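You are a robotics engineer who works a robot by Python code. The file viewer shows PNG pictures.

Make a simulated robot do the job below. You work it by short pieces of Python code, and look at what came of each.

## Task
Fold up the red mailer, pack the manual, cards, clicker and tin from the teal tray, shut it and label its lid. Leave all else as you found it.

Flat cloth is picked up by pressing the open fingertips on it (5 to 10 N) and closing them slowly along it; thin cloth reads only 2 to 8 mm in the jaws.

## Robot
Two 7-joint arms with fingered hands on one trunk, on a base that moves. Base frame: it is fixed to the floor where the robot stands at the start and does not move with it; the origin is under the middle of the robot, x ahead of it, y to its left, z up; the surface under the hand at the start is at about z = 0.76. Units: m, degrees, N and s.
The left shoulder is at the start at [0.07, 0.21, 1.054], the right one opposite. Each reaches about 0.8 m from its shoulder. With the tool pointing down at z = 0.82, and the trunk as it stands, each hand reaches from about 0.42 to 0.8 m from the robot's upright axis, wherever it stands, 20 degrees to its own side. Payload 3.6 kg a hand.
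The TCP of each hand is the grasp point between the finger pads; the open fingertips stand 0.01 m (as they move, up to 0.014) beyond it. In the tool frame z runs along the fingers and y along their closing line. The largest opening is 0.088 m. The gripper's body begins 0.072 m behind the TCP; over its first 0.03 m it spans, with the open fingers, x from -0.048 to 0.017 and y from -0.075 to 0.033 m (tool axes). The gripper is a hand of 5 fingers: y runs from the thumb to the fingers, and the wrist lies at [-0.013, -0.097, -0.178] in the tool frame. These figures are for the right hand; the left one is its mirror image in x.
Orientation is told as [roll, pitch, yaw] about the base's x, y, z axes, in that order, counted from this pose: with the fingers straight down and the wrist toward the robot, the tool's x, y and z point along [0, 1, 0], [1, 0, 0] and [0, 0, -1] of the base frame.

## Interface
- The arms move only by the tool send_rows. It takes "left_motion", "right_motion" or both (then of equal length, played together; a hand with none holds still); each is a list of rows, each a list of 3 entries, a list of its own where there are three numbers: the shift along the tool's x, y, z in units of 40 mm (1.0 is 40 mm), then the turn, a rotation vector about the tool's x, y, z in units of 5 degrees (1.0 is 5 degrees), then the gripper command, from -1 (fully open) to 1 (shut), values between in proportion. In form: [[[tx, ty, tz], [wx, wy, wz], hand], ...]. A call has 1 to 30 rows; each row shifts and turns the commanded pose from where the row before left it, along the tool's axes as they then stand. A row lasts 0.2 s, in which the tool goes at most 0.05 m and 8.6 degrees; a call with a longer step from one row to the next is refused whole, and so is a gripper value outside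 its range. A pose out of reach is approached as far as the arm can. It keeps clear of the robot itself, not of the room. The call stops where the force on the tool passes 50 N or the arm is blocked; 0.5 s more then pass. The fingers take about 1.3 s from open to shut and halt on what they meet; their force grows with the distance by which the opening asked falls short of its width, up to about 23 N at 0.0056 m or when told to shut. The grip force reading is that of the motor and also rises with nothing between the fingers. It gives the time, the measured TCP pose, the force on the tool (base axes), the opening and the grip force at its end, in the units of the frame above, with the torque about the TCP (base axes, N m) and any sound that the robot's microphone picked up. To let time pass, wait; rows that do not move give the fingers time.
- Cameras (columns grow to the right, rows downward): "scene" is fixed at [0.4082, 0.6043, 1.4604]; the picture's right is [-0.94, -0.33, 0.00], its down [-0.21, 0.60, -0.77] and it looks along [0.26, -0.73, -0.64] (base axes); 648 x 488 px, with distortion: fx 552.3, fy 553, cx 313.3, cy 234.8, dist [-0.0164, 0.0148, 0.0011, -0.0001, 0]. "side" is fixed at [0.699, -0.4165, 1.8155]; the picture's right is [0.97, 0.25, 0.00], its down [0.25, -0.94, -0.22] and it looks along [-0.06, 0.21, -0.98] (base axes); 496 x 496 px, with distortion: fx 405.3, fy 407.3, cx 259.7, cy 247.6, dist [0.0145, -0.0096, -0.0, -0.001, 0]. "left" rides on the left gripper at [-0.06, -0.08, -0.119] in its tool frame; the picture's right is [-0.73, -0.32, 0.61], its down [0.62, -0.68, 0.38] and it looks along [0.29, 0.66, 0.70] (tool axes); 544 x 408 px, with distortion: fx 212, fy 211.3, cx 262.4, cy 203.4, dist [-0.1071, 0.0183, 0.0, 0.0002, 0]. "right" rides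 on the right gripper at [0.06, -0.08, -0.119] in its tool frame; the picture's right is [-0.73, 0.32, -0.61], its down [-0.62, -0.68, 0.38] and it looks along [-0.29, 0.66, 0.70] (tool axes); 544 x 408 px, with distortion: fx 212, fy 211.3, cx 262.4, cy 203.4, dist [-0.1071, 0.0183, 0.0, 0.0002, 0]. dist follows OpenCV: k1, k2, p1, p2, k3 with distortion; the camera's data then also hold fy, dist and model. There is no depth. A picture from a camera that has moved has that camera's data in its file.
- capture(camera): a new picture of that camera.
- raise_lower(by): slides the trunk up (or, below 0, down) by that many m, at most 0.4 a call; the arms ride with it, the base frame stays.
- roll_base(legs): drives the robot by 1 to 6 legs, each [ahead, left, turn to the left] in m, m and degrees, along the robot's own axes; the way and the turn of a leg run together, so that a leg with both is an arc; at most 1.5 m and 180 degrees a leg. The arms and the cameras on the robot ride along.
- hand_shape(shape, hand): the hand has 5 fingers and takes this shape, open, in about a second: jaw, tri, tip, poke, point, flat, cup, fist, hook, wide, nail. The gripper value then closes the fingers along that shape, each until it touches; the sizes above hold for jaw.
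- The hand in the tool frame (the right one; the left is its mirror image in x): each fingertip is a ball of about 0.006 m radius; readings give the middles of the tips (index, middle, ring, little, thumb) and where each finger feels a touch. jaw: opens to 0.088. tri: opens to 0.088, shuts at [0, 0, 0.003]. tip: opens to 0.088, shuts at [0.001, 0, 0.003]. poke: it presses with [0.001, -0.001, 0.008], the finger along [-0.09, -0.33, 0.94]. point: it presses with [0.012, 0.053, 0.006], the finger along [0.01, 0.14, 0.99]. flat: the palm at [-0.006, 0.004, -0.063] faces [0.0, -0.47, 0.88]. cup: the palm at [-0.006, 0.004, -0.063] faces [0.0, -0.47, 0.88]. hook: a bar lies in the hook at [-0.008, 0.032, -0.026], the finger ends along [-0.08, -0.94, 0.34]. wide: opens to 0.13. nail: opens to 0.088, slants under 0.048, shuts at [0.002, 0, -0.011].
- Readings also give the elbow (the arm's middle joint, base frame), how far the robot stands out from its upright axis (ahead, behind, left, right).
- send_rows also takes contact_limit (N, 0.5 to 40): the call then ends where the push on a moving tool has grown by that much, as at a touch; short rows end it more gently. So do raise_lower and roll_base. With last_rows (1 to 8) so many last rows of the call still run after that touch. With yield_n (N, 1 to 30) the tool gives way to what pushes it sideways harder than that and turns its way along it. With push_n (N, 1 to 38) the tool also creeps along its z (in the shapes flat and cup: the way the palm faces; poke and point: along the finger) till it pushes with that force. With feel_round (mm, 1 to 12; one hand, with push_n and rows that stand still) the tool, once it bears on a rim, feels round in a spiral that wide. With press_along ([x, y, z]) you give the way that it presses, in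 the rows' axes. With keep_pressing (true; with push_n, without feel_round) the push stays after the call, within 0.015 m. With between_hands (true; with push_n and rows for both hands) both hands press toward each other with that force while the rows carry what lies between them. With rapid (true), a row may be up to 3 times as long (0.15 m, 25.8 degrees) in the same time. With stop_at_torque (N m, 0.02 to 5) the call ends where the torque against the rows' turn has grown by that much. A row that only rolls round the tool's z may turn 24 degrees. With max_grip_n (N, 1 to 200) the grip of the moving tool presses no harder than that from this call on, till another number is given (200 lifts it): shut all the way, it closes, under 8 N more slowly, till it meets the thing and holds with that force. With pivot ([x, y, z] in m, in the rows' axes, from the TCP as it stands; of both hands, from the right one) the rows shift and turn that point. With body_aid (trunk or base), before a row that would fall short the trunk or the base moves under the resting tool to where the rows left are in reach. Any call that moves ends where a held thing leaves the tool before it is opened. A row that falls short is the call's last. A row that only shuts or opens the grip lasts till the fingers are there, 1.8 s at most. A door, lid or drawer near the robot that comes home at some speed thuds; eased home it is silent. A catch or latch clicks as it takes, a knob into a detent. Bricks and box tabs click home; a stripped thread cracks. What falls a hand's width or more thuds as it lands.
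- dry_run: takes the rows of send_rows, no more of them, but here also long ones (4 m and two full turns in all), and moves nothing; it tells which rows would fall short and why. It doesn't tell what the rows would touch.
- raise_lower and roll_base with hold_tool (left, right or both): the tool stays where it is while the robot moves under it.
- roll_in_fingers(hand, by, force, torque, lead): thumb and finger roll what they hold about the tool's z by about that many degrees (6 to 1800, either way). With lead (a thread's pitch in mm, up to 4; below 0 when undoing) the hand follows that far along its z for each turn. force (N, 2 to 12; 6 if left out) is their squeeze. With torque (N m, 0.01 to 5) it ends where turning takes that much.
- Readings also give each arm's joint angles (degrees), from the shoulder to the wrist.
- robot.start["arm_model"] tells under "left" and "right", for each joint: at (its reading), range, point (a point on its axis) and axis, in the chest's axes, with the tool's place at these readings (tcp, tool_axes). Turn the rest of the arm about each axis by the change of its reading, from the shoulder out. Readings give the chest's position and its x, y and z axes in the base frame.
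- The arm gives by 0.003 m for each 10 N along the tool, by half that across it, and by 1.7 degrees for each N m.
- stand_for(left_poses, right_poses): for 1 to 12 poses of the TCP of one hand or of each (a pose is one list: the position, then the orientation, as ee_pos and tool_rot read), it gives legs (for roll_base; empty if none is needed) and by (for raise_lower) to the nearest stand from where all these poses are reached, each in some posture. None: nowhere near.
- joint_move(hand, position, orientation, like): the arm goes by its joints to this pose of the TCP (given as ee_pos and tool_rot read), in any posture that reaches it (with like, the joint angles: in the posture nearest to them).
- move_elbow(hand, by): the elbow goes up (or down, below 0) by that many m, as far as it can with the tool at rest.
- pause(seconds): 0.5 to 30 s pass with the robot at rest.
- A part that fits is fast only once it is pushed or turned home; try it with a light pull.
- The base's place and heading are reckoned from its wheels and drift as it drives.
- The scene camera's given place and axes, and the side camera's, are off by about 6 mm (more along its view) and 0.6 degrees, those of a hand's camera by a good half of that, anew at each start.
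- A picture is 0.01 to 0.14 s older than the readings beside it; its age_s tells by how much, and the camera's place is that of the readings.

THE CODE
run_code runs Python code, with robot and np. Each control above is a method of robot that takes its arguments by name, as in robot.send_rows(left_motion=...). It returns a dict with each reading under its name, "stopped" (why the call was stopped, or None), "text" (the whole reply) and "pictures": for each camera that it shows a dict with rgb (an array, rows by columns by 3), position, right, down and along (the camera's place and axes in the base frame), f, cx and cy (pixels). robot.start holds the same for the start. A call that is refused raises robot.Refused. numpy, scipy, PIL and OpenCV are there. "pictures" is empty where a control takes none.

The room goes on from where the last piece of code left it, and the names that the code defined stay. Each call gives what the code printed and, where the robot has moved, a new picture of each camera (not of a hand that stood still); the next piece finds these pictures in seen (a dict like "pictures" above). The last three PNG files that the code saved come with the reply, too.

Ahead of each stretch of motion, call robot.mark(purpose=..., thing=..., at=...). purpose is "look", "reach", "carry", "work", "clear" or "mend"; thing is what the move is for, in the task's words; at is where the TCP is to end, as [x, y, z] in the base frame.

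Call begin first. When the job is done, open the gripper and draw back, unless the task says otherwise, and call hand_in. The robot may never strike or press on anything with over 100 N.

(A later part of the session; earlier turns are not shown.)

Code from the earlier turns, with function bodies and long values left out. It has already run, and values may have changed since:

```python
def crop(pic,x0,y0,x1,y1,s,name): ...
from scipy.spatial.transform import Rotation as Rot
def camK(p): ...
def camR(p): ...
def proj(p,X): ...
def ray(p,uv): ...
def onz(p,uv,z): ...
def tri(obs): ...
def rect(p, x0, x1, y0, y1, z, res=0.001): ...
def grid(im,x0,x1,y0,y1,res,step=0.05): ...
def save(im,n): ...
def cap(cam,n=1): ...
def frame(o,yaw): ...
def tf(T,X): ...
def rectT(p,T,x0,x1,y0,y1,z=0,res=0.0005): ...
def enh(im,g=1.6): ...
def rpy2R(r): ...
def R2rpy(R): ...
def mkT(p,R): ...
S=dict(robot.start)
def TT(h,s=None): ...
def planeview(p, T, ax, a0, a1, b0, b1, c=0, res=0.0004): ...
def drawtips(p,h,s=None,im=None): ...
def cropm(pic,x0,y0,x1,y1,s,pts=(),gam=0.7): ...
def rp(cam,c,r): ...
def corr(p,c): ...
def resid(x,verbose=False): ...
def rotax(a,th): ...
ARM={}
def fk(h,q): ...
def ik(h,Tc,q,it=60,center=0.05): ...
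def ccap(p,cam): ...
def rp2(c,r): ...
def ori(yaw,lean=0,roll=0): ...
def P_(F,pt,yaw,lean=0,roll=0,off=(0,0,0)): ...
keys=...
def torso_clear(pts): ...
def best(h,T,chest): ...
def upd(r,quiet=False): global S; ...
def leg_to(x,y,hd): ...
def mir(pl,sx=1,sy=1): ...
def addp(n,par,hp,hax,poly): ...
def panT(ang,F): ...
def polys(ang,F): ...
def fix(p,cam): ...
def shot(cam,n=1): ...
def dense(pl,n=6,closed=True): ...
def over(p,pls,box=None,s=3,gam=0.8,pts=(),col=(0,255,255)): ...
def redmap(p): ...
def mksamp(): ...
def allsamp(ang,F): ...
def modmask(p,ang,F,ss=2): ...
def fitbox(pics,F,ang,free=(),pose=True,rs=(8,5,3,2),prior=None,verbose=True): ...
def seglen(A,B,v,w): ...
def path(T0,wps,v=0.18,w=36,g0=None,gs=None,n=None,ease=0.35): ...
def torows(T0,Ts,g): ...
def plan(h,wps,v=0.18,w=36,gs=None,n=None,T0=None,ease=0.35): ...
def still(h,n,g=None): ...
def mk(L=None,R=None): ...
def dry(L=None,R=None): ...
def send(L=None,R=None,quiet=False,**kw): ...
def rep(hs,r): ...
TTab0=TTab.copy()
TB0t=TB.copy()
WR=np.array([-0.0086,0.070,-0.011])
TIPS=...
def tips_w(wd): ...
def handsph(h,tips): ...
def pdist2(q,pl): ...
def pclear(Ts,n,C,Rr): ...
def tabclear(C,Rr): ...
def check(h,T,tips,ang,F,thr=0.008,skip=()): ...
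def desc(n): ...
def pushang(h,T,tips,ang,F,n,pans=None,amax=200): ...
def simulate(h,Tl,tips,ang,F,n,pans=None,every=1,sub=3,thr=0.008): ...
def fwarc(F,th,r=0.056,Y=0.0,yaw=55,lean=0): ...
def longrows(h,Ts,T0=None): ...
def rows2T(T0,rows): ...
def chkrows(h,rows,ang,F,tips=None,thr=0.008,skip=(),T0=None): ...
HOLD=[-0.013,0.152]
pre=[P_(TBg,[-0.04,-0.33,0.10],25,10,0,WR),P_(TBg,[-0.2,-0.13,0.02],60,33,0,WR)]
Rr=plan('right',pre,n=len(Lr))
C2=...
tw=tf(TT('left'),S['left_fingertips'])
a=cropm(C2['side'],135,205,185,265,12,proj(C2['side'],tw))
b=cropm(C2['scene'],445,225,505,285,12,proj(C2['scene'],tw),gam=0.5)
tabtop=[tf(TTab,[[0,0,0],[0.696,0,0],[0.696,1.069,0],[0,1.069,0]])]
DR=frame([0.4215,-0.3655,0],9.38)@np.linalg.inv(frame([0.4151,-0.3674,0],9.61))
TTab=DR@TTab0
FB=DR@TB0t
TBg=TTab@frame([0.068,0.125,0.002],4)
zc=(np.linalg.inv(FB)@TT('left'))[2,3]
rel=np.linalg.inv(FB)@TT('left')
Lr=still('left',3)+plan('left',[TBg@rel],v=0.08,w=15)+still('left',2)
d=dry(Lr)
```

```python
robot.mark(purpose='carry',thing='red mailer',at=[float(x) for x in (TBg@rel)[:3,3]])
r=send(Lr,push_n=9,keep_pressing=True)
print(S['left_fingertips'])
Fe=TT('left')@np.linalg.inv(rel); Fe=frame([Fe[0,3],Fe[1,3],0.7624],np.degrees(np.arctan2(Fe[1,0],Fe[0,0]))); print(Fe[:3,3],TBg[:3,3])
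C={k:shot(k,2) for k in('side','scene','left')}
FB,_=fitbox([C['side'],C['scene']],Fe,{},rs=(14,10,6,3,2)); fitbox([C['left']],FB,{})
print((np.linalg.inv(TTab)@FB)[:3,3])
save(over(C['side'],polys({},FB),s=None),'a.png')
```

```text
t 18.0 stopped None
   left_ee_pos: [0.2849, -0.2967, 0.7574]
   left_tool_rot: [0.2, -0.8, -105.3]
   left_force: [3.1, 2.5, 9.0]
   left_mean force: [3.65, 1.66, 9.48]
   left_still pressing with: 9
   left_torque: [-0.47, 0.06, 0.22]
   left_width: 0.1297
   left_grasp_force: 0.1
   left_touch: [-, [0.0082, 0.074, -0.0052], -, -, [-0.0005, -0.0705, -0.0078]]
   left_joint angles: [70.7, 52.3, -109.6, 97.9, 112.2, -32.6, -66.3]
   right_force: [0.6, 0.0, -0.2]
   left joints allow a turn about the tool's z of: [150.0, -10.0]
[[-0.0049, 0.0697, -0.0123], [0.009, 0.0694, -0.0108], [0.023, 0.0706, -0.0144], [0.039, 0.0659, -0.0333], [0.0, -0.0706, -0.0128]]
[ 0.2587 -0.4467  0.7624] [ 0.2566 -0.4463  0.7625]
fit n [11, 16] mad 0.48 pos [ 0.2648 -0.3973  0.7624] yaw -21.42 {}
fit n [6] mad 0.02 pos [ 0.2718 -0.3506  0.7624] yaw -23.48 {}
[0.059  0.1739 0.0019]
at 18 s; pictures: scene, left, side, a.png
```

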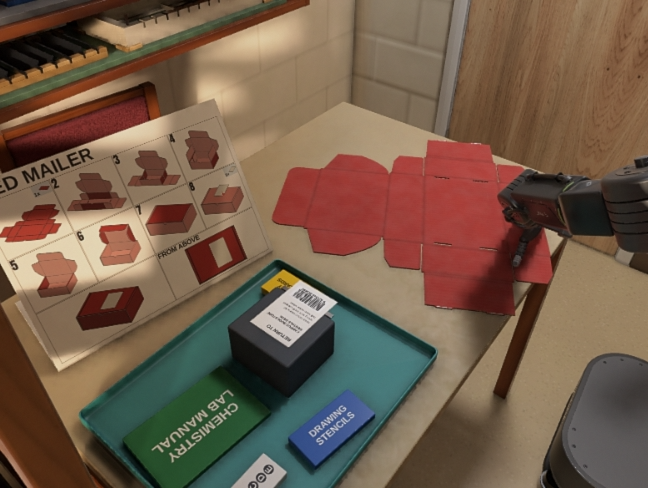

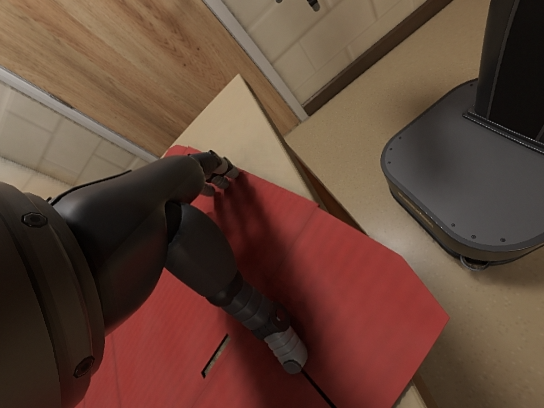

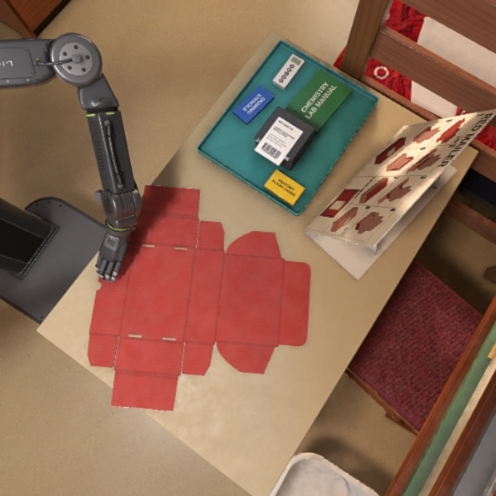

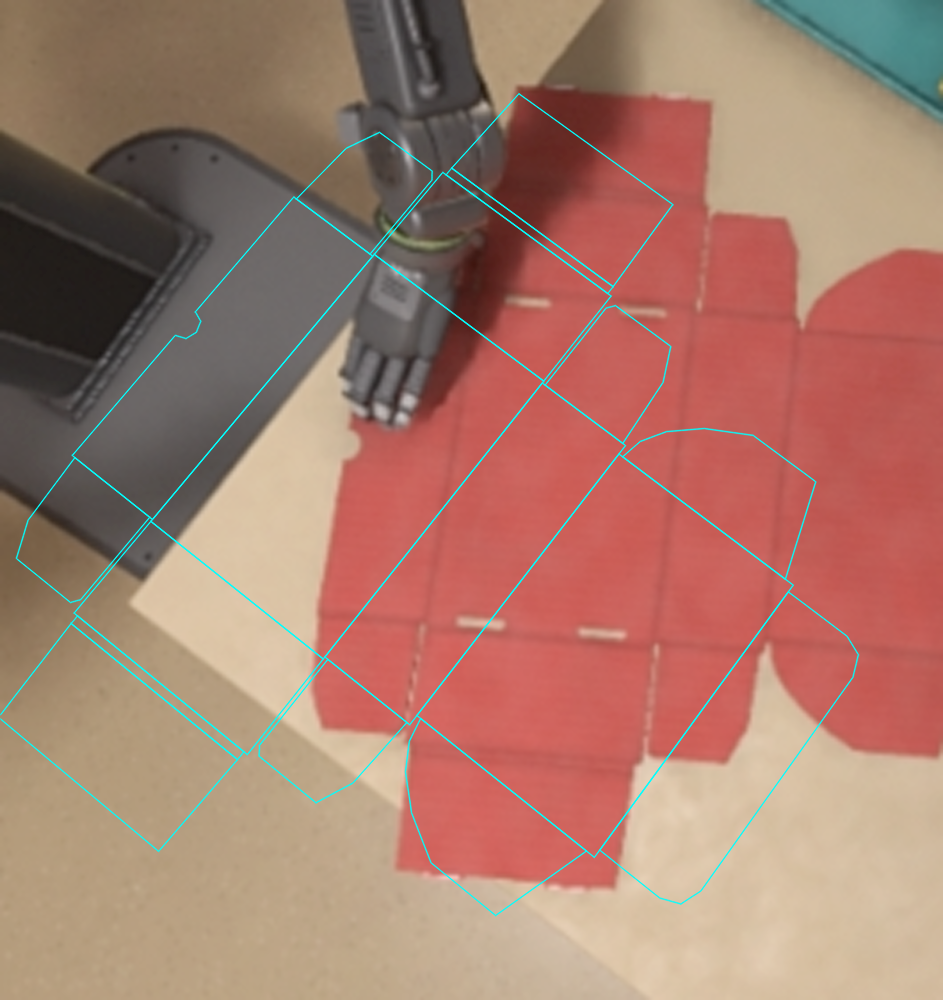

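```python
FB,_=fitbox([C['side'],C['scene']],DR@TB0t,{},rs=(8,6,3,2)); fitbox([C['left']],FB,{})
print('box in table',(np.linalg.inv(TTab)@FB)[:3,3])
Bt=(0.18,0.44,-0.08,0.14)
save(grid(rectT(shot('side',6),TTab,*Bt,0.001,0.00025),*Bt,0.00025,0.02),'a.png')
print(tf(np.linalg.inv(TTab)@FB,[[-0.0752,-0.2843,0],[0.0752,-0.2843,0]]))
def chest():
    return mkT(S['chest position'],np.array(S['chest axes']).T)
print(chest())
for yaw in(45,55,65,80):
    print(yaw,[(ln,int(best('right',P_(TTab,[0.277,-0.011,0.001],yaw,ln),chest())[0]),int(best('right',P_(TTab,[0.03,-0.145,0.01],yaw-26,ln),chest())[0])) for ln in(55,65,75,90)],check('right',P_(TTab,[0.277,-0.011,0.001],yaw,70),tips_w(0.03),{},FB,0.015))
```

```text
fit n [228, 226] mad 0.21 pos [ 0.4185 -0.3672  0.7624] yaw 9.66 {}
fit n [36] mad 0.37 pos [ 0.4199 -0.3695  0.7624] yaw 9.72 {}
box in table [0.1934 0.2545 0.0019]
[[ 0.2681 -0.03    0.0019]
 [ 0.399   0.0442  0.0019]]
[[ 0.9596  0.2813  0.0012 -0.163 ]
 [-0.2813  0.9596 -0.0005 -0.3312]
 [-0.0013  0.0001  1.      1.1734]
 [ 0.      0.      0.      1.    ]]
45 [(55, 37, 31), (65, -2, 34), (75, -17, 23), (90, -49, 1)] {'inR': ('index', 12), 'table': ('thumb', 8)}
55 [(55, -2, 35), (65, -14, 31), (75, -30, 19), (90, -61, -12)] {'inR': ('thumb', 11), 'table': ('thumb', 9)}
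65 [(55, -16, 38), (65, -28, 25), (75, -46, 13), (90, -74, -38)] {'inR': ('thumb', 11), 'table': ('thumb', 9)}
80 [(55, -41, 26), (65, -59, 15), (75, -73, 2), (90, -99, -97)] {'inR': ('index', 12), 'table': ('thumb', 10)}
at 18 s; pictures: a.png
```

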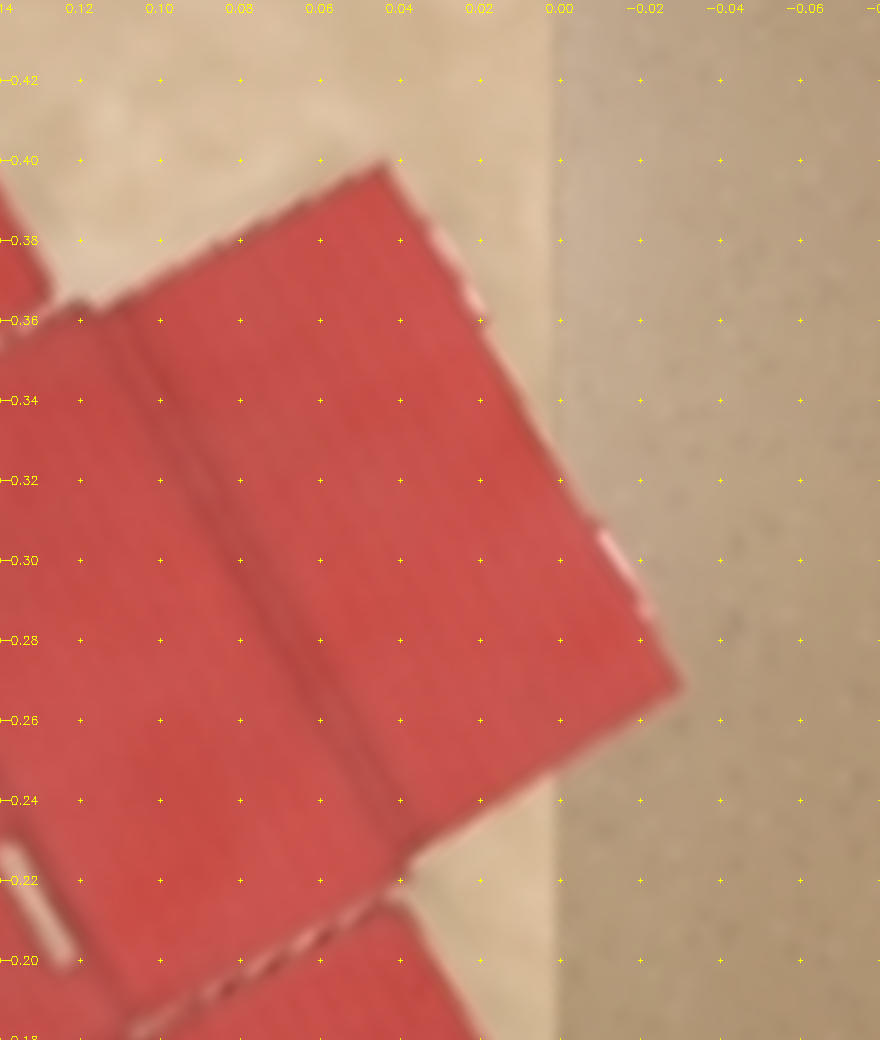

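```python
for ln in(60,66,72,78):
    T1=P_(TTab,[0.275,-0.012,0.001],45,ln)
    Tp=T1@mkT([0,0,-0.05],np.eye(3))
    mid=P_(TTab,[0.05,-0.12,-0.01],55,50)
    print(ln); dry(None,longrows('right',[mid,Tp,T1]))
print(robot.stand_for(right_poses=[[*map(float,T1[:3,3]),*map(float,R2rpy(T1[:3,:3]))]]))
```

```text
60
DRY 0 3 right hand would fall short: row 1, 2, 3 (row 1: joint 3, 7 at its end (1 is at the shoulder); short by 0.023 m and 2.0 degrees; another posture of the arm reaches the last pose; with body_aid the robot looks for a place from which the rows are in reach)
right fingertips at the last pose, as now bent (base frame): [[0.425, -0.629, 0.828], [0.432, -0.641, 0.828], [0.436, -0.655, 0.83], [0.426, -0.678, 0.835], [0.363, -0.664, 0.706]]
66
DRY 0 3 right hand would fall short: row 1, 2, 3 (row 1: joint 3, 7 at its end (1 is at the shoulder); short by 0.023 m and 2.0 degrees; the last pose is in reach with the trunk moved by -0.1 m; with body_aid the robot looks for a place from which the rows are in reach)
right fingertips at the last pose, as now bent (base frame): [[0.419, -0.632, 0.83], [0.426, -0.644, 0.831], [0.43, -0.658, 0.832], [0.419, -0.681, 0.835], [0.368, -0.662, 0.702]]
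72
DRY 0 3 right hand would fall short: row 1, 2, 3 (row 1: joint 3, 7 at its end (1 is at the shoulder); short by 0.023 m and 2.0 degrees; the last pose is in reach with the trunk moved by -0.1 m; with body_aid the robot looks for a place from which the rows are in reach)
right fingertips at the last pose, as now bent (base frame): [[0.412, -0.635, 0.832], [0.419, -0.648, 0.832], [0.423, -0.661, 0.833], [0.412, -0.684, 0.834], [0.374, -0.659, 0.698]]
78
DRY 0 3 right hand would fall short: row 1, 2, 3 (row 1: joint 3, 7 at its end (1 is at the shoulder); short by 0.023 m and 2.0 degrees; the last pose is in reach with the trunk moved by -0.15 m; with body_aid the robot looks for a place from which the rows are in reach)
right fingertips at the last pose, as now bent (base frame): [[0.406, -0.639, 0.832], [0.413, -0.651, 0.833], [0.416, -0.665, 0.834], [0.405, -0.688, 0.833], [0.38, -0.656, 0.695]]
{'stopped': None, 'text': 'legs: []\nby: -0.3', 'legs': [], 'by': -0.3, 'pictures': {}}
at 18 s; pictures: scene, side
```

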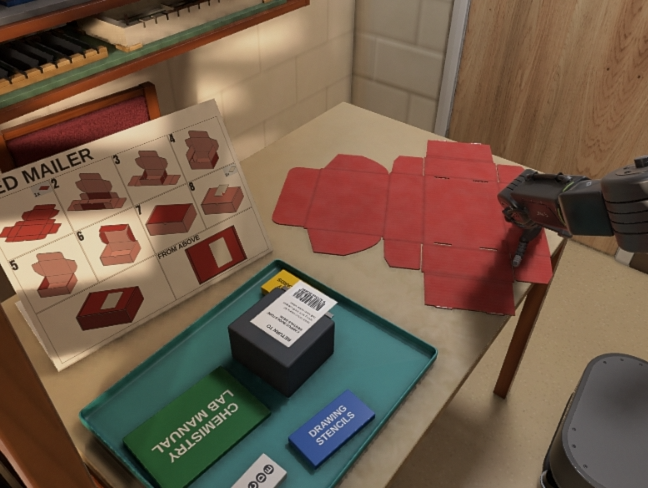

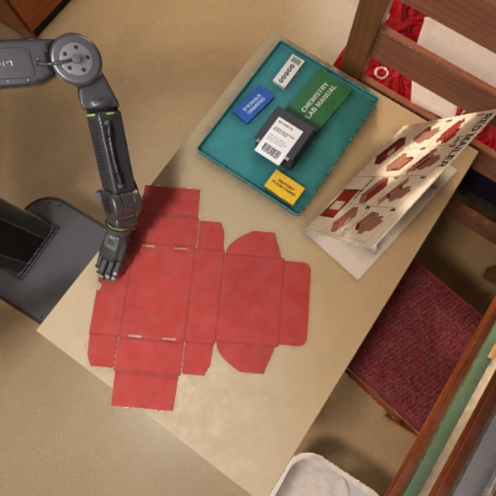

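```python
def sols(h,T,ch=None,n=40):
    ch=chest() if ch is None else ch; Tc=np.linalg.inv(ch)@T; a=ARM[h]; out=[]
    r_=np.random.default_rng(1)
    for i in range(n):
        s=a['lo']+(a['hi']-a['lo'])*r_.uniform(0.1,0.9,7); s[:4]=np.radians([r_.uniform(-10,100),r_.uniform(10,130),r_.uniform(-130,10),90])
        q,e,m,pts=ik(h,Tc,s,35)
        if e<0.002 and torso_clear(pts)>0: out.append((m,np.degrees(q),tf(ch,pts[3])))
    return out
def showsol(h,name,T,ch=None):
    o=sols(h,T,ch); s=name+': '
    for sg in(1,-1):
        b=[x for x in o if x[1][5]*sg>0]
        if b: m,q,el=max(b,key=lambda x:x[0]); s+=' | q6%+d m=%d %s ez=%.2f'%(sg,m,np.round(q).astype(int),el[2])
    print(s)
ch2=chest(); ch2[2,3]-=0.1
showsol('right','now',TT('right'))
showsol('right','pinch60',P_(TTab,[0.275,-0.012,0.001],45,58))
showsol('right','pinch70 low',P_(TTab,[0.275,-0.012,0.001],45,70),ch2)
showsol('right','pull end',P_(TTab,[0.03,-0.145,0.01],20,60))
for n,T in keys['right']:
    if n not in('fw0','fw0c'): showsol('right',n,DR@T)
for n,T in keys['left']: showsol('left',n,DR@T)
```

```text
now:  | q6+1 m=27 [  22   74 -105  116   56   35  -30] ez=1.07 | q6-1 m=23 [  27   74 -111  116 -122  -36  149] ez=1.07
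pinch60:  | q6+1 m=32 [ 36  22 -52  36   5  49  37] ez=0.95 | q6-1 m=22 [  29    5   10   36  112  -59 -123] ez=0.92
pinch70 low:  | q6+1 m=37 [ 31  30 -46  59  10  44  34] ez=0.85 | q6-1 m=24 [  23    5    8   59  118  -56 -113] ez=0.80
pull end:  | q6+1 m=34 [-32  37 -12  99  28  38  -1] ez=0.95 | q6-1 m=17 [  -2   62  -64   99 -107  -64  152] ez=1.01
fw0b:  | q6+1 m=42 [ 21  50 -97 101  61  32 -31] ez=0.97 | q6-1 m=36 [ -30   22  -18  101  110  -37 -113] ez=0.91
fw1:  | q6+1 m=9 [ -33   11  -13  135 -147   58  140] ez=0.90 | q6-1 m=9 [  61   52 -125  135  -25  -46   84] ez=1.06
fw2:  | q6+1 m=8 [  41   51  -84  132 -155   56 -142] ez=1.01 | q6-1 m=11 [  76   46 -122  132   16  -47   67] ez=1.10
lid0: 
lid1:  | q6+1 m=29 [  90   38 -116   76  -42   51   98] ez=1.16 | q6-1 m=18 [ 72  40 -87  76 115 -63 -71] ez=1.10
lid2:  | q6+1 m=25 [  90   40 -118   84  -44   55   89] ez=1.16 | q6-1 m=14 [ 73  43 -90  84 116 -67 -81] ez=1.10
earb:  | q6+1 m=20 [  76   37 -110   53  -39   61   78] ez=1.10 | q6-1 m=11 [ 63  38 -81  53 117 -69 -94] ez=1.06
earb1:  | q6+1 m=39 [  74   48 -107   87  -59   41  106] ez=1.10 | q6-1 m=31 [ 61  49 -88  87 108 -50 -68] ez=1.07
earf:  | q6+1 m=11 [  72   83 -125  132 -147   19 -160] ez=1.14 | q6-1 m=12 [  60   84 -112  132   36  -20   16] ez=1.14
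sw0:  | q6+1 m=23 [  58   59 -104   65  -20   57   55] ez=1.07 | q6-1 m=15 [  32   58  -60   65  131  -65 -111] ez=1.02
sw1:  | q6+1 m=33 [  91   63 -111  109  -62   48  118] ez=1.17 | q6-1 m=31 [  87   63 -105  109  116  -50  -60] ez=1.16
sw2:  | q6+1 m=41 [  72   48 -102  100  -76   39  127] ez=1.10 | q6-1 m=41 [  72   48 -102  100  104  -39  -53] ez=1.10
hold0:  | q6+1 m=28 [  79   44 -117   89 -125   22 -143] ez=1.12 | q6-1 m=48 [ 63  47 -92  89  57 -33  22] ez=1.07
hold1:  | q6+1 m=27 [  78   38 -118  107 -136   26 -144] ez=1.10 | q6-1 m=36 [  69   41 -107  107   48  -32   26] ez=1.08
hold2:  | q6+1 m=43 [  69   45 -104   97  -78   36  127] ez=1.08 | q6-1 m=43 [  68   46 -102   97  101  -37  -52] ez=1.08
earb:  | q6+1 m=14 [  75   35 -109   47  -39   67   73] ez=1.09 | q6-1 m=7 [  64   36  -83   47  119  -73 -101] ez=1.06
earf:  | q6+1 m=9 [  75   85 -128  132 -145   18 -162] ez=1.14 | q6-1 m=12 [  63   86 -116  132   37  -19   15] ez=1.14
sw0:  | q6+1 m=48 [  1  73 -63  95  38  32   7] ez=1.06 | q6-1 m=25 [-29  23  18  95 102 -56 -95] ez=0.92
sw1:  | q6+1 m=33 [  92   65 -112  109  -62   48  117] ez=1.17 | q6-1 m=30 [  85   66 -104  109  115  -51  -61] ez=1.15
sw2:  | q6+1 m=40 [  70   50 -101  101  -77   40  127] ez=1.09 | q6-1 m=41 [  72   50 -103  101  104  -39  -54] ez=1.10
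at 18 s; pictures: none, as the robot has not moved
```

```python
def qnow(h): return np.radians(S[h+'_joint angles'])
def jpath(h,T,seed):
    q,e,m,pts=ik(h,np.linalg.inv(chest())@T,np.radians(seed),60,0.02); q0=qnow(h); out=[]
    for t in np.linspace(0,1,13):
        p,R,pts,_=fk(h,q0+(q-q0)*t); out.append(chest()@mkT(p,R))
    return np.degrees(q),e,out
Tpin=P_(TTab,[0.275,-0.012,0.003],45,59)
Tpre=P_(TTab,[0.215,-0.10,0.012],45,56)
q,e,out=jpath('right',Tpre,[20,35,-60,65,15,40,20]); print(q,e)
for T in out:
    C_,R_,N_=handsph('right',TIPS['wide']); Cw=tf(T,C_)
    print(tf(np.linalg.inv(TTab),T[:3,3]),R2rpy(TTab[:3,:3].T@T[:3,:3]).round(),check('right',T,TIPS['wide'],{},FB,0.04))
```

```text
[ 26.6362  42.5183 -56.3396  59.8416  16.251   45.1447  33.931 ] 2.6476826803654096e-16
[-0.1588 -0.0597 -0.0245] [ -0. -33.  64.] {}
[-0.1204 -0.0803 -0.0637] [ -6. -25.  65.] {}
[-0.0861 -0.0999 -0.0944] [ -9. -17.  65.] {}
[-0.0562 -0.1155 -0.1169] [-11. -11.  64.] {}
[-0.0302 -0.1252 -0.132 ] [-10.  -7.  63.] {}
[-0.0065 -0.1277 -0.1398] [-8. -5. 62.] {}
[ 0.0167 -0.1231 -0.1403] [-5. -6. 62.] {}
[ 0.0416 -0.1128 -0.1332] [-2. -9. 61.] {}
[ 0.0698 -0.0995 -0.1182] [  0. -15.  60.] {'table': ('index', 36)}
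[ 0.1023 -0.0871 -0.095 ] [  2. -23.  58.] {'table': ('index', 28)}
[ 0.1387 -0.0801 -0.0642] [  2. -33.  55.] {'table': ('index', 29)}
[ 0.1773 -0.0831 -0.0276] [  2. -44.  51.] {}
[ 0.215 -0.1    0.012] [ -0. -56.  45.] {}
at 18 s; pictures: none, as the robot has not moved
```

```python
def minclear(h,T,tips):
    C_,R_,N_=handsph(h,tips); return tabclear(tf(T,C_),R_).min()
res=[]
for pos in([0.2,-0.13,0.05],[0.18,-0.15,0.08],[0.17,-0.14,0.12],[0.12,-0.15,0.06],[0.1,-0.16,0.1],[0.2,-0.12,0.14]):
  for ln in(20,35,50):
    for seed in([20,35,-60,65,15,40,20],[50,50,-95,75,-10,40,50],[70,50,-115,80,-30,40,70]):
        T=P_(TTab,pos,48,ln); q,e,out=jpath('right',T,seed)
        if e>0.001 or q[5]<5: continue
        z=[t[2,3] for t in out]; sink=min(z[0],z[-1])-min(z); cl=min(minclear('right',t,TIPS['wide']) for t in out)
        res.append((round(sink,3),round(cl,3),pos,ln,np.round(q).astype(int).tolist()))
for r_ in sorted(res)[:22]: print(r_)
```

```text
(np.float64(0.011), np.float64(0.058), [0.1, -0.16, 0.1], 20, [65, 83, -99, 112, -43, 10, 110])
(np.float64(0.011), np.float64(0.058), [0.1, -0.16, 0.1], 20, [66, 83, -99, 112, -42, 10, 110])
(np.float64(0.012), np.float64(0.06), [0.1, -0.16, 0.1], 20, [75, 83, -109, 112, -36, 9, 105])
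(np.float64(0.018), np.float64(0.047), [0.17, -0.14, 0.12], 20, [82, 72, -110, 102, -43, 13, 118])
(np.float64(0.019), np.float64(0.047), [0.17, -0.14, 0.12], 20, [84, 72, -113, 102, -40, 12, 116])
(np.float64(0.02), np.float64(0.039), [0.2, -0.12, 0.14], 20, [91, 66, -117, 98, -41, 12, 122])
(np.float64(0.021), np.float64(0.039), [0.2, -0.12, 0.14], 20, [93, 65, -120, 98, -36, 12, 118])
(np.float64(0.023), np.float64(0.05), [0.17, -0.14, 0.12], 20, [94, 70, -125, 102, -21, 10, 99])
(np.float64(0.027), np.float64(0.042), [0.2, -0.12, 0.14], 20, [101, 63, -131, 98, -12, 10, 96])
(np.float64(0.028), np.float64(0.06), [0.12, -0.15, 0.06], 20, [61, 76, -98, 104, -22, 8, 89])
(np.float64(0.029), np.float64(0.061), [0.12, -0.15, 0.06], 20, [62, 75, -100, 104, -19, 8, 86])
(np.float64(0.031), np.float64(0.051), [0.2, -0.12, 0.14], 35, [58, 70, -83, 96, -2, 15, 72])
(np.float64(0.031), np.float64(0.051), [0.2, -0.12, 0.14], 35, [58, 70, -83, 96, -2, 15, 73])
(np.float64(0.032), np.float64(0.053), [0.2, -0.12, 0.14], 35, [60, 70, -86, 96, 2, 15, 69])
(np.float64(0.032), np.float64(0.063), [0.12, -0.15, 0.06], 20, [68, 75, -106, 104, -8, 8, 76])
(np.float64(0.036), np.float64(0.054), [0.18, -0.15, 0.08], 20, [70, 69, -101, 94, -29, 14, 101])
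(np.float64(0.036), np.float64(0.054), [0.18, -0.15, 0.08], 20, [71, 69, -103, 94, -28, 14, 100])
(np.float64(0.037), np.float64(0.06), [0.17, -0.14, 0.12], 35, [48, 74, -77, 99, 5, 17, 62])
(np.float64(0.037), np.float64(0.06), [0.17, -0.14, 0.12], 35, [48, 74, -77, 99, 5, 17, 62])
(np.float64(0.037), np.float64(0.061), [0.17, -0.14, 0.12], 35, [49, 74, -79, 99, 7, 17, 61])
(np.float64(0.04), np.float64(0.057), [0.18, -0.15, 0.08], 20, [77, 68, -110, 94, -17, 13, 90])
(np.float64(0.042), np.float64(0.076), [0.1, -0.16, 0.1], 35, [19, 82, -57, 108, 21, 20, 41])
at 18 s; pictures: none, as the robot has not moved
```

```python
def jmove(h,T,like=None):
    kw={} if like is None else {'like':[float(x) for x in like]}
    r=robot.joint_move(hand=h,position=[float(x) for x in T[:3,3]],orientation=[float(x) for x in R2rpy(T[:3,:3])],**kw); upd(r,True); rep([h],r); return r
def mark(p,thing,T): robot.mark(purpose=p,thing=thing,at=[float(x) for x in (T[:3,3] if np.ndim(T)==2 else T)])
mark('reach','red mailer',Tpin)
jmove('right',P_(TTab,[0.17,-0.14,0.12],48,35),[48,74,-77,99,5,17,62])
C={k:shot(k,2) for k in('side','right')}
Fr,_=fitbox([C['right']],FB,{}); print(tf(Fr,[-0.0752,-0.2843,0])-tf(FB,[-0.0752,-0.2843,0]))
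tabtop=[tf(TTab,[[0,0,0],[0.696,0,0],[0.696,1.069,0],[0,1.069,0]])]
save(over(C['right'],list(polys({},FB).values())+tabtop,box=(0,0,400,408),s=2.6),'a.png')
```

```text
t 21.5 stopped None
   left_force: [0.8, 1.8, 8.6]
   right_ee_pos: [0.2626, -0.7303, 0.8808]
   right_tool_rot: [0.0, -34.8, 28.0]
   right_force: [0.8, -0.6, 0.3]
   right_torque: [-0.02, -0.03, -0.03]
   right_width: 0.1298
   right_grasp_force: 0.1
   right_joint angles: [44.0, 73.4, -72.6, 99.5, 1.1, 16.4, 65.2]
fit n [160] mad 0.16 pos [ 0.4163 -0.3669  0.7624] yaw 9.97 {}
[-0.0006  0.0002  0.    ]
at 21 s; pictures: scene, right, side, a.png
```

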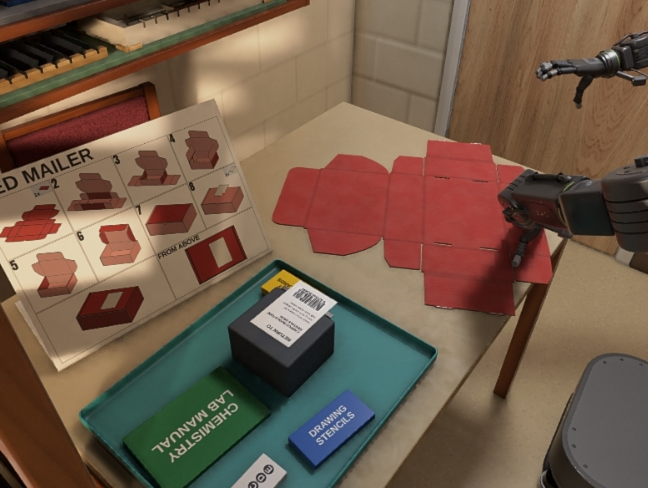

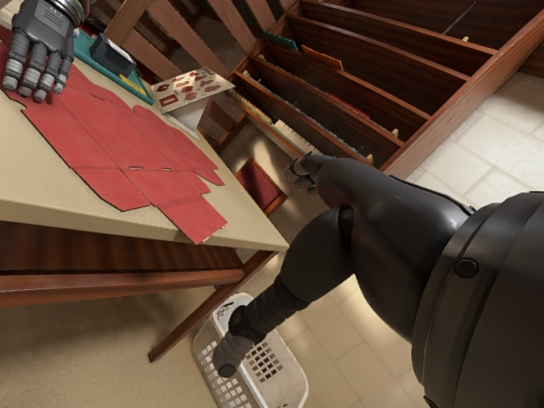

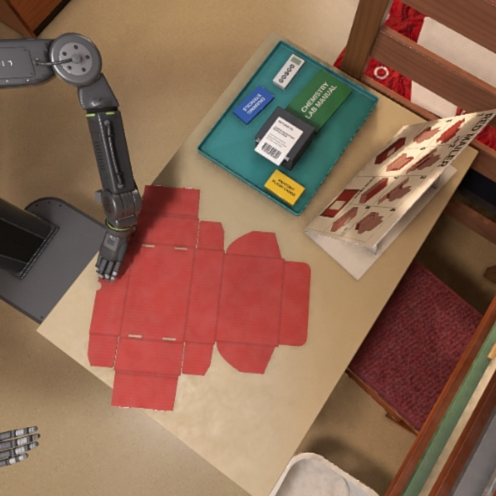

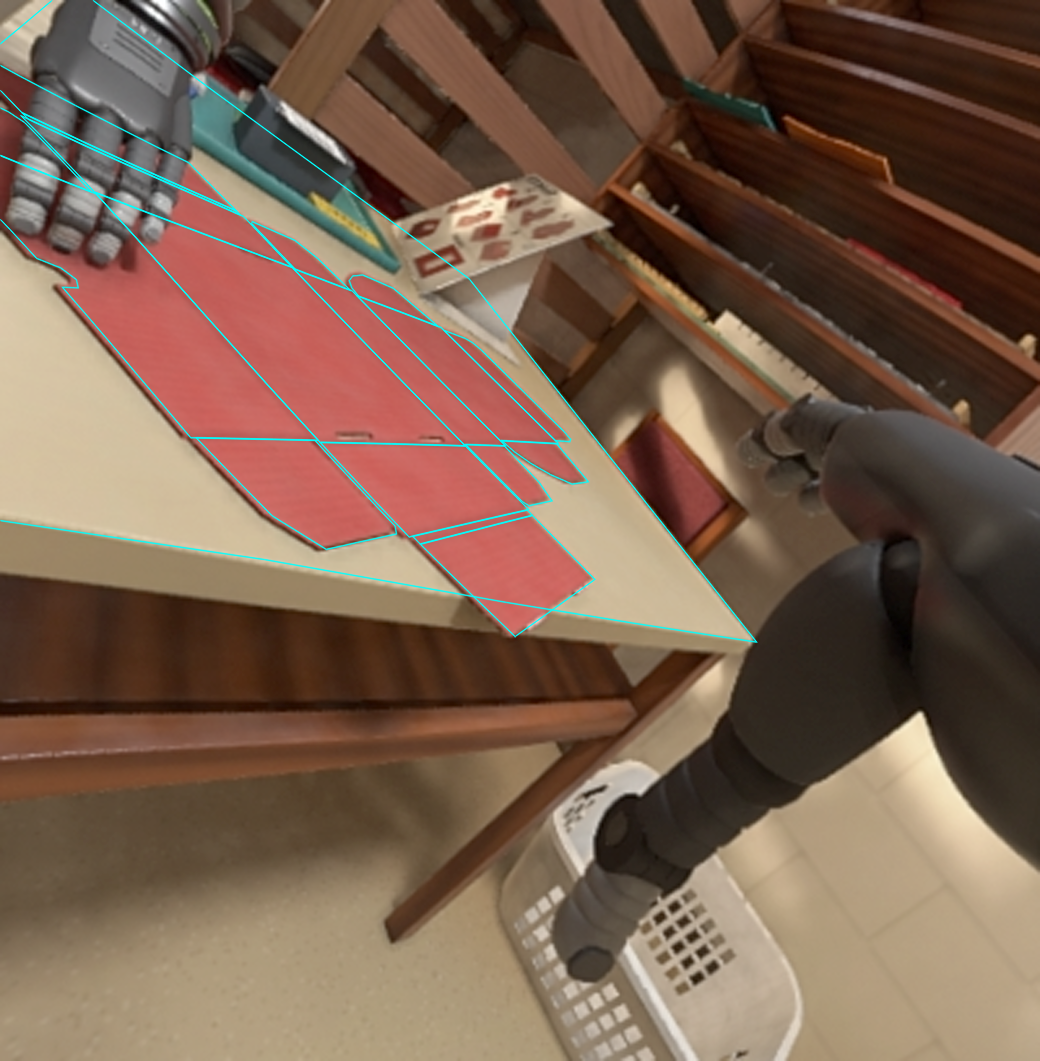

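```python
def gw(w,h='right'): return 1-2*w/(0.13 if S[h+'_shape']=='wide' else 0.088)
for ln in(63,61,59,57):
    Tpin=P_(TTab,[0.274,-0.012,0.003],44,ln)
    Rr=plan('right',[P_(TTab,[0.235,-0.062,0.012],44,ln-3),Tpin],v=[0.15,0.07],gs=[gw(0.045),gw(0.036)])
    d=dry(None,Rr)
    if 'every row' in d['text']: break
print(ln); b=chkrows('right',Rr,{},FB,thr=0.005)
if 'every row' in d['text'] and not b:
    r=send(None,Rr); print(S['right_fingertips']); print(tf(np.linalg.inv(TTab)@TT('right'),S['right_fingertips']))
    p=shot('right',2); save(over(p,list(polys({},FB).values())+tabtop,box=(100,80,400,380),s=3.4),'a.png')
```

```text
DRY 0 12 every row is in reach
right fingertips at the last pose, as now bent (base frame): [[0.421, -0.631, 0.832], [0.428, -0.644, 0.832], [0.431, -0.657, 0.833], [0.42, -0.68, 0.837], [0.364, -0.662, 0.706]]
63
t 24.4 stopped None
   left_force: [0.3, 3.2, 8.9]
   right_ee_pos: [0.4041, -0.6434, 0.7634]
   right_tool_rot: [0.0, -63.2, 24.4]
   right_force: [-0.3, 0.1, -0.2]
   right_torque: [-0.02, 0.02, -0.02]
   right_width: 0.0348
   right_grasp_force: 0.1
   right_joint angles: [37.1, 18.7, -55.2, 29.0, 12.0, 56.7, 32.3]
   right joints allow a turn about the tool's z of: [70.0, -10.0]
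[[0.0047, 0.0237, 0.0028], [-0.0086, 0.0232, 0.003], [-0.0232, 0.0251, 0.0], [-0.036, 0.0272, -0.0111], [-0.0005, -0.0247, 0.0029]]
[[ 0.2799  0.0024  0.0228]
 [ 0.2892 -0.0072  0.0223]
 [ 0.2981 -0.0189  0.0253]
 [ 0.3006 -0.0343  0.0322]
 [ 0.268  -0.0165 -0.0205]]
at 24 s; pictures: scene, right, side, a.png
```

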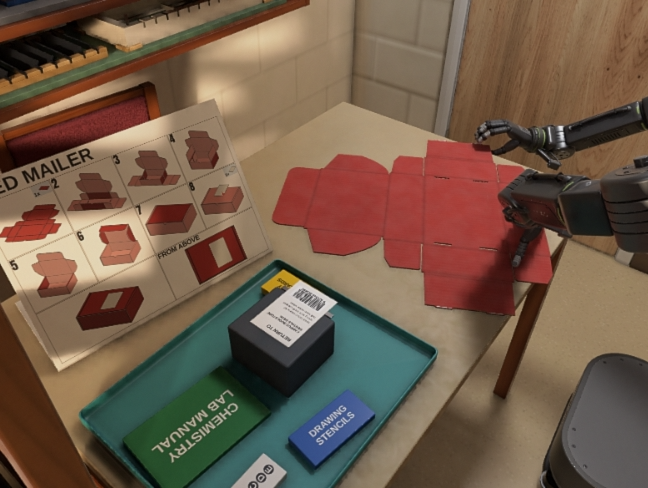

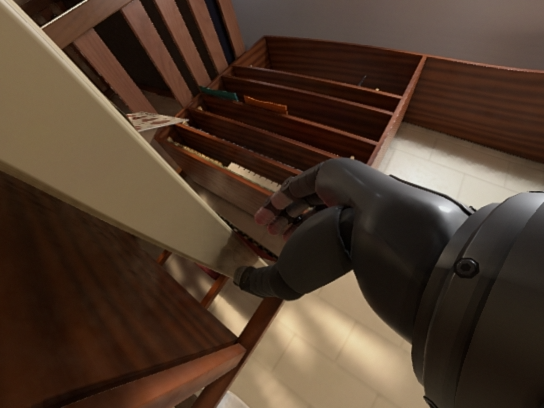

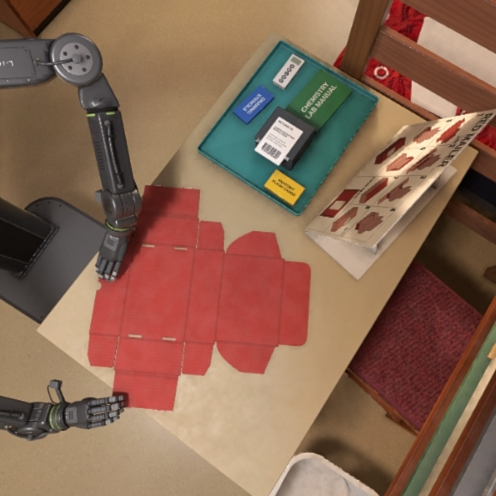

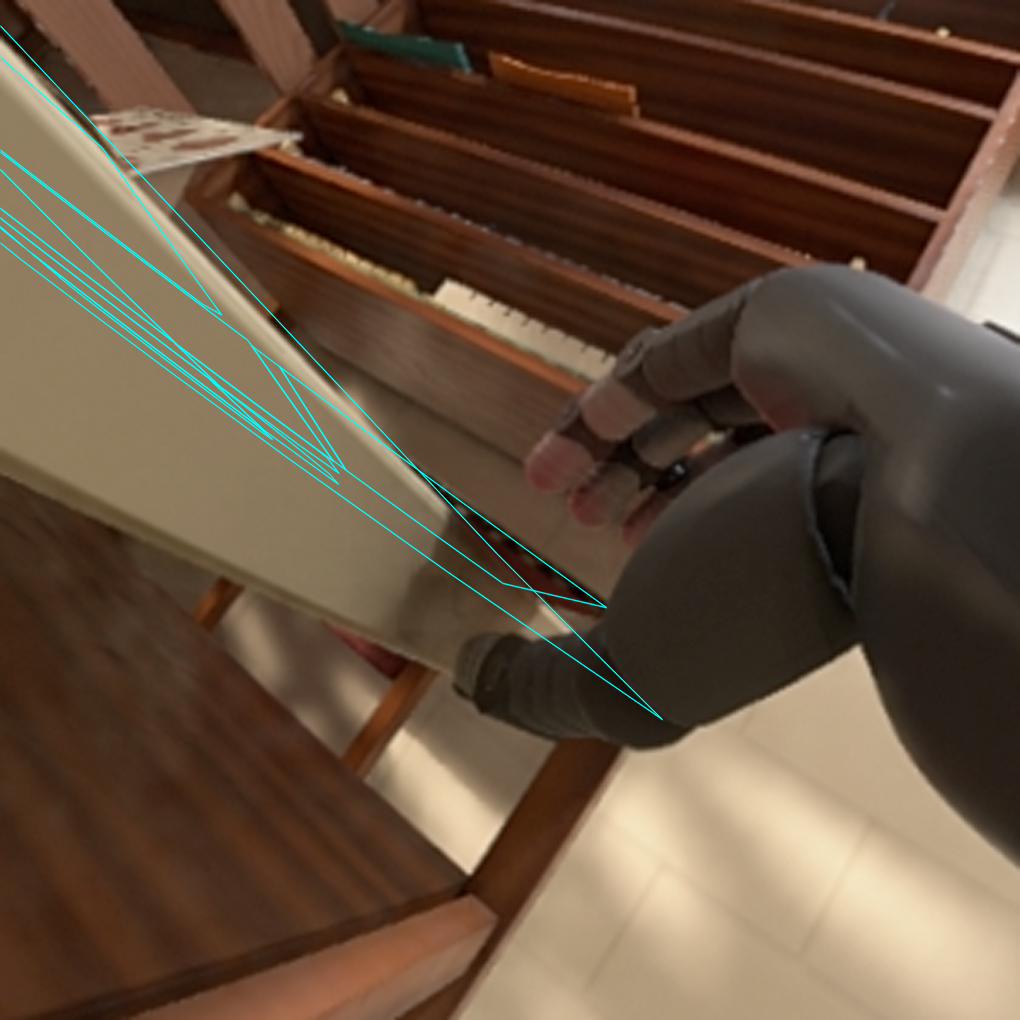

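```python
r=send(None,still('right',1,1.0),max_grip_n=12)
print(S['right_fingertips'])
mark('clear','red mailer',tf(TBg,[*HOLD,0.025]))
r=send(plan('left',[P_(TBg,[*HOLD,0.028],-90)],v=0.08))
p=shot('right',2); save(over(p,list(polys({},FB).values())+tabtop,box=(100,80,400,380),s=3.4),'a.png')
save(over(shot('scene',2),polys({},FB),s=None),'b.png')
```

```text
t 26.3 stopped None
   left_force: [1.2, 2.5, 9.2]
   right_ee_pos: [0.404, -0.6444, 0.7641]
   right_tool_rot: [0.0, -63.5, 24.4]
   right_force: [0.2, -0.8, 1.4]
   right_mean force: [-0.17, -0.15, 0.2]
   right_torque: [0.14, -0.22, -0.01]
   right_width: 0.0005
   right_grasp_force: 12.3
   right_touch: [[0.0055, 0.0023, 0.0057], [-0.0124, 0.0031, 0.007], [-0.0187, -0.0003, 0.0021], -, [0.0002, -0.0119, -0.0135]]
   right_joint angles: [37.1, 18.6, -55.1, 28.6, 12.1, 57.1, 32.2]
   right joints allow a turn about the tool's z of: [70.0, -10.0]
[[0.005, 0.0042, 0.0042], [-0.0104, 0.0063, 0.0023], [-0.0227, 0.0, 0.0], [-0.0351, 0.0016, -0.0104], [0.0001, -0.009, 0.0025]]
t 27.6 stopped None
   left_ee_pos: [0.2842, -0.297, 0.7856]
   left_tool_rot: [-0.5, 0.8, -106.0]
   left_force: [0.9, 0.2, 0.0]
   left_torque: [0.02, 0.0, -0.02]
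   left_width: 0.1292
   left_grasp_force: 0.2
   left_joint angles: [75.5, 53.8, -110.3, 102.3, 108.6, -35.8, -59.5]
   right_force: [-0.2, 0.0, 1.3]
   left joints allow a turn about the tool's z of: [150.0, -10.0]
at 28 s; pictures: scene, right, left, side, a.png, b.png
```

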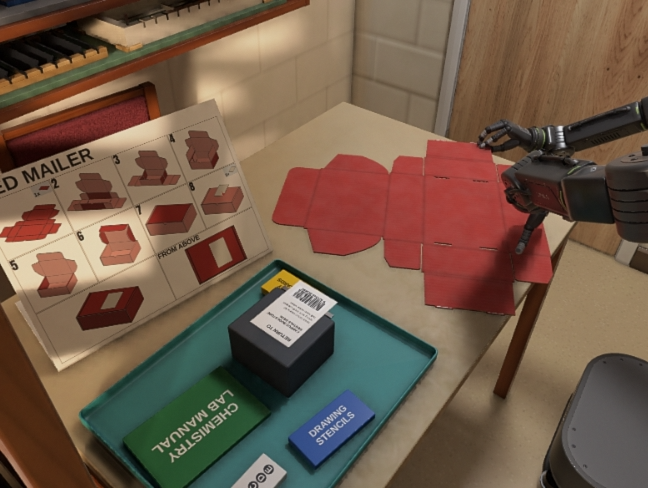

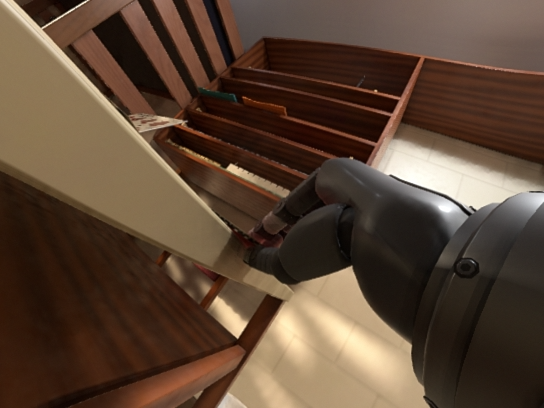

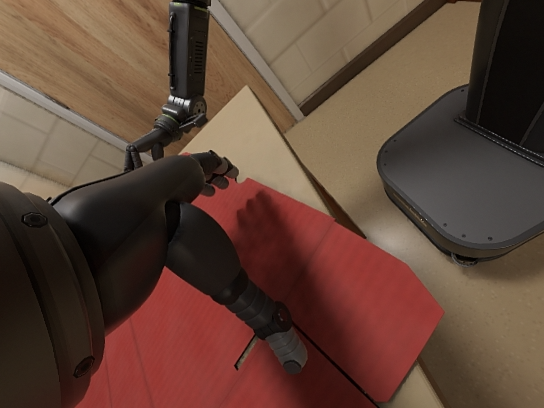

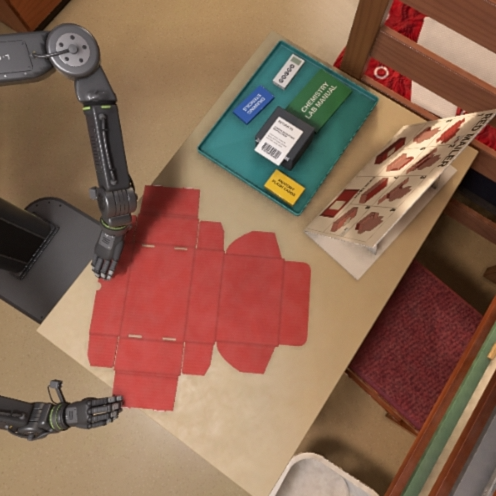

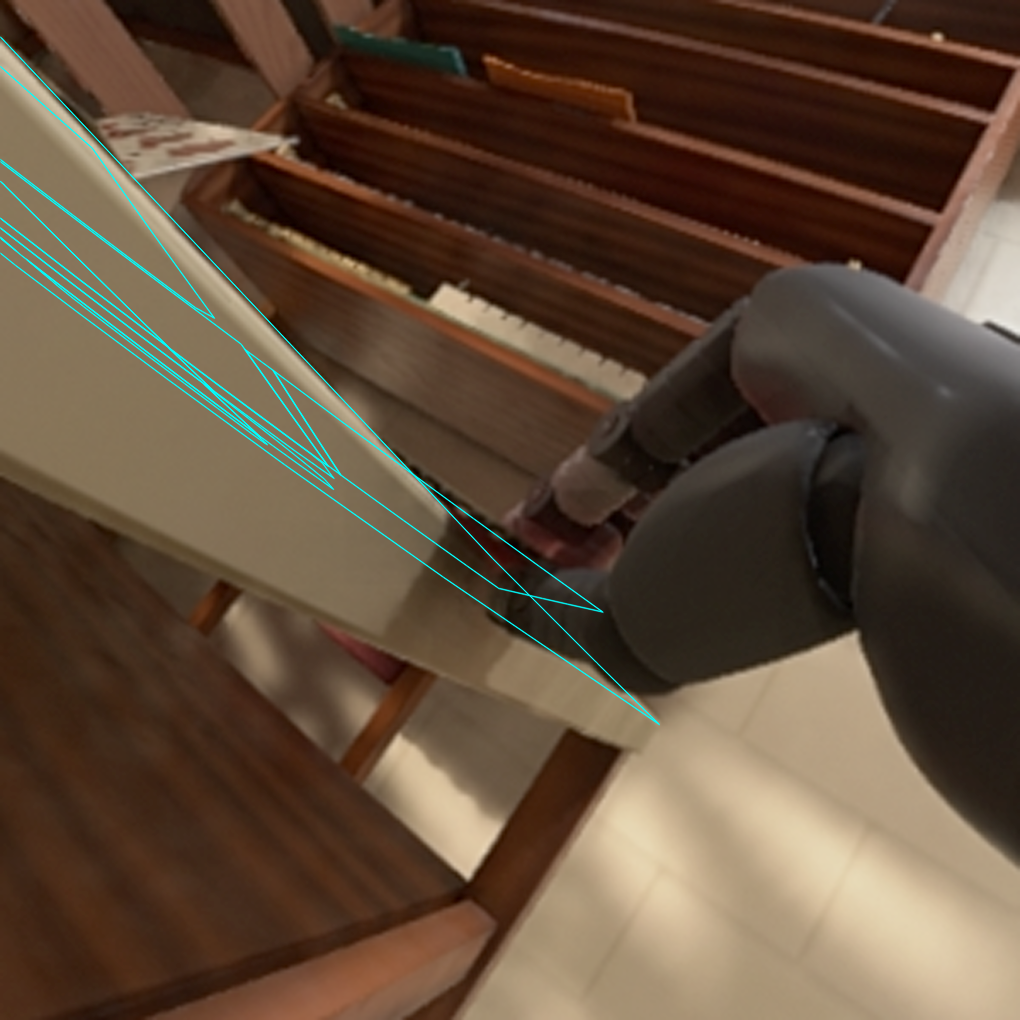

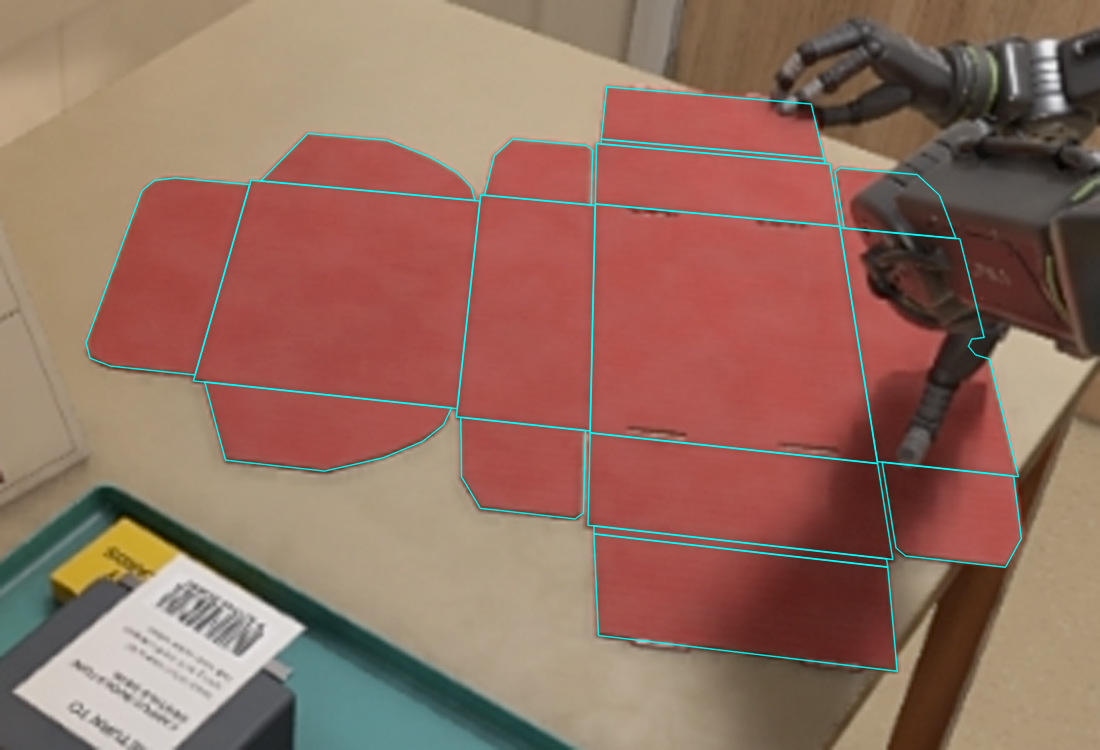

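```python
relR=np.linalg.inv(FB)@TT('right'); Tend=TBg@relR
Rr=plan('right',[Tend],v=0.11,w=15); d=dry(None,Rr)
print([round(minclear('right',T,tips_w(0)),3) for T in rows2T(TT('right'),Rr)])
if 'every row' in d['text']:
    mark('carry','red mailer',Tend)
    r=send(None,Rr)
    C={k:shot(k,2) for k in('side','scene','left')}
    FB,_=fitbox([C['side'],C['scene']],TBg,{},rs=(14,10,6,3,2)); fitbox([C['left']],FB,{})
    print((np.linalg.inv(TTab)@FB)[:3,3])
    save(over(C['side'],list(polys({},FB).values())+tabtop,box=(0,190,300,480),s=3.5),'a.png')
```

```text
DRY 0 15 every row is in reach
right fingertips at the last pose, as now bent (base frame): [[0.129, -0.686, 0.768], [0.129, -0.7, 0.77], [0.123, -0.713, 0.765], [0.114, -0.725, 0.772], [0.121, -0.69, 0.757]]
[np.float64(0.004), np.float64(0.011), np.float64(0.021), np.float64(0.031), np.float64(0.042), np.float64(0.052), np.float64(0.062), np.float64(0.073), np.float64(0.083), np.float64(0.094), np.float64(0.105), np.float64(0.115), np.float64(0.126), np.float64(0.134), np.float64(0.137)]
t 31.1 stopped None
   left_force: [0.9, -0.9, 0.2]
   right_ee_pos: [0.1242, -0.6897, 0.7664]
   right_tool_rot: [0.2, -63.6, -1.4]
   right_force: [0.6, 0.5, 1.2]
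   right_torque: [-0.01, -0.19, 0.0]
   right_width: 0.0
   right_grasp_force: 12.2
   right_touch: [[0.0035, 0.0014, 0.0051], [-0.0111, 0.002, 0.0062], -, -, [-0.0003, -0.0072, -0.0058]]
   right_joint angles: [-30.2, 38.1, -16.7, 95.2, 33.1, 45.7, -5.5]
   right joints allow a turn about the tool's z of: [70.0, -120.0]
fit n [215, 211] mad 0.41 pos [ 0.2553 -0.4462  0.7625] yaw -14.98 {}
fit n [126] mad 0.61 pos [ 0.2543 -0.4424  0.7625] yaw -15.64 {}
[0.0668 0.1247 0.002 ]
at 31 s; pictures: scene, right, side, a.png
```

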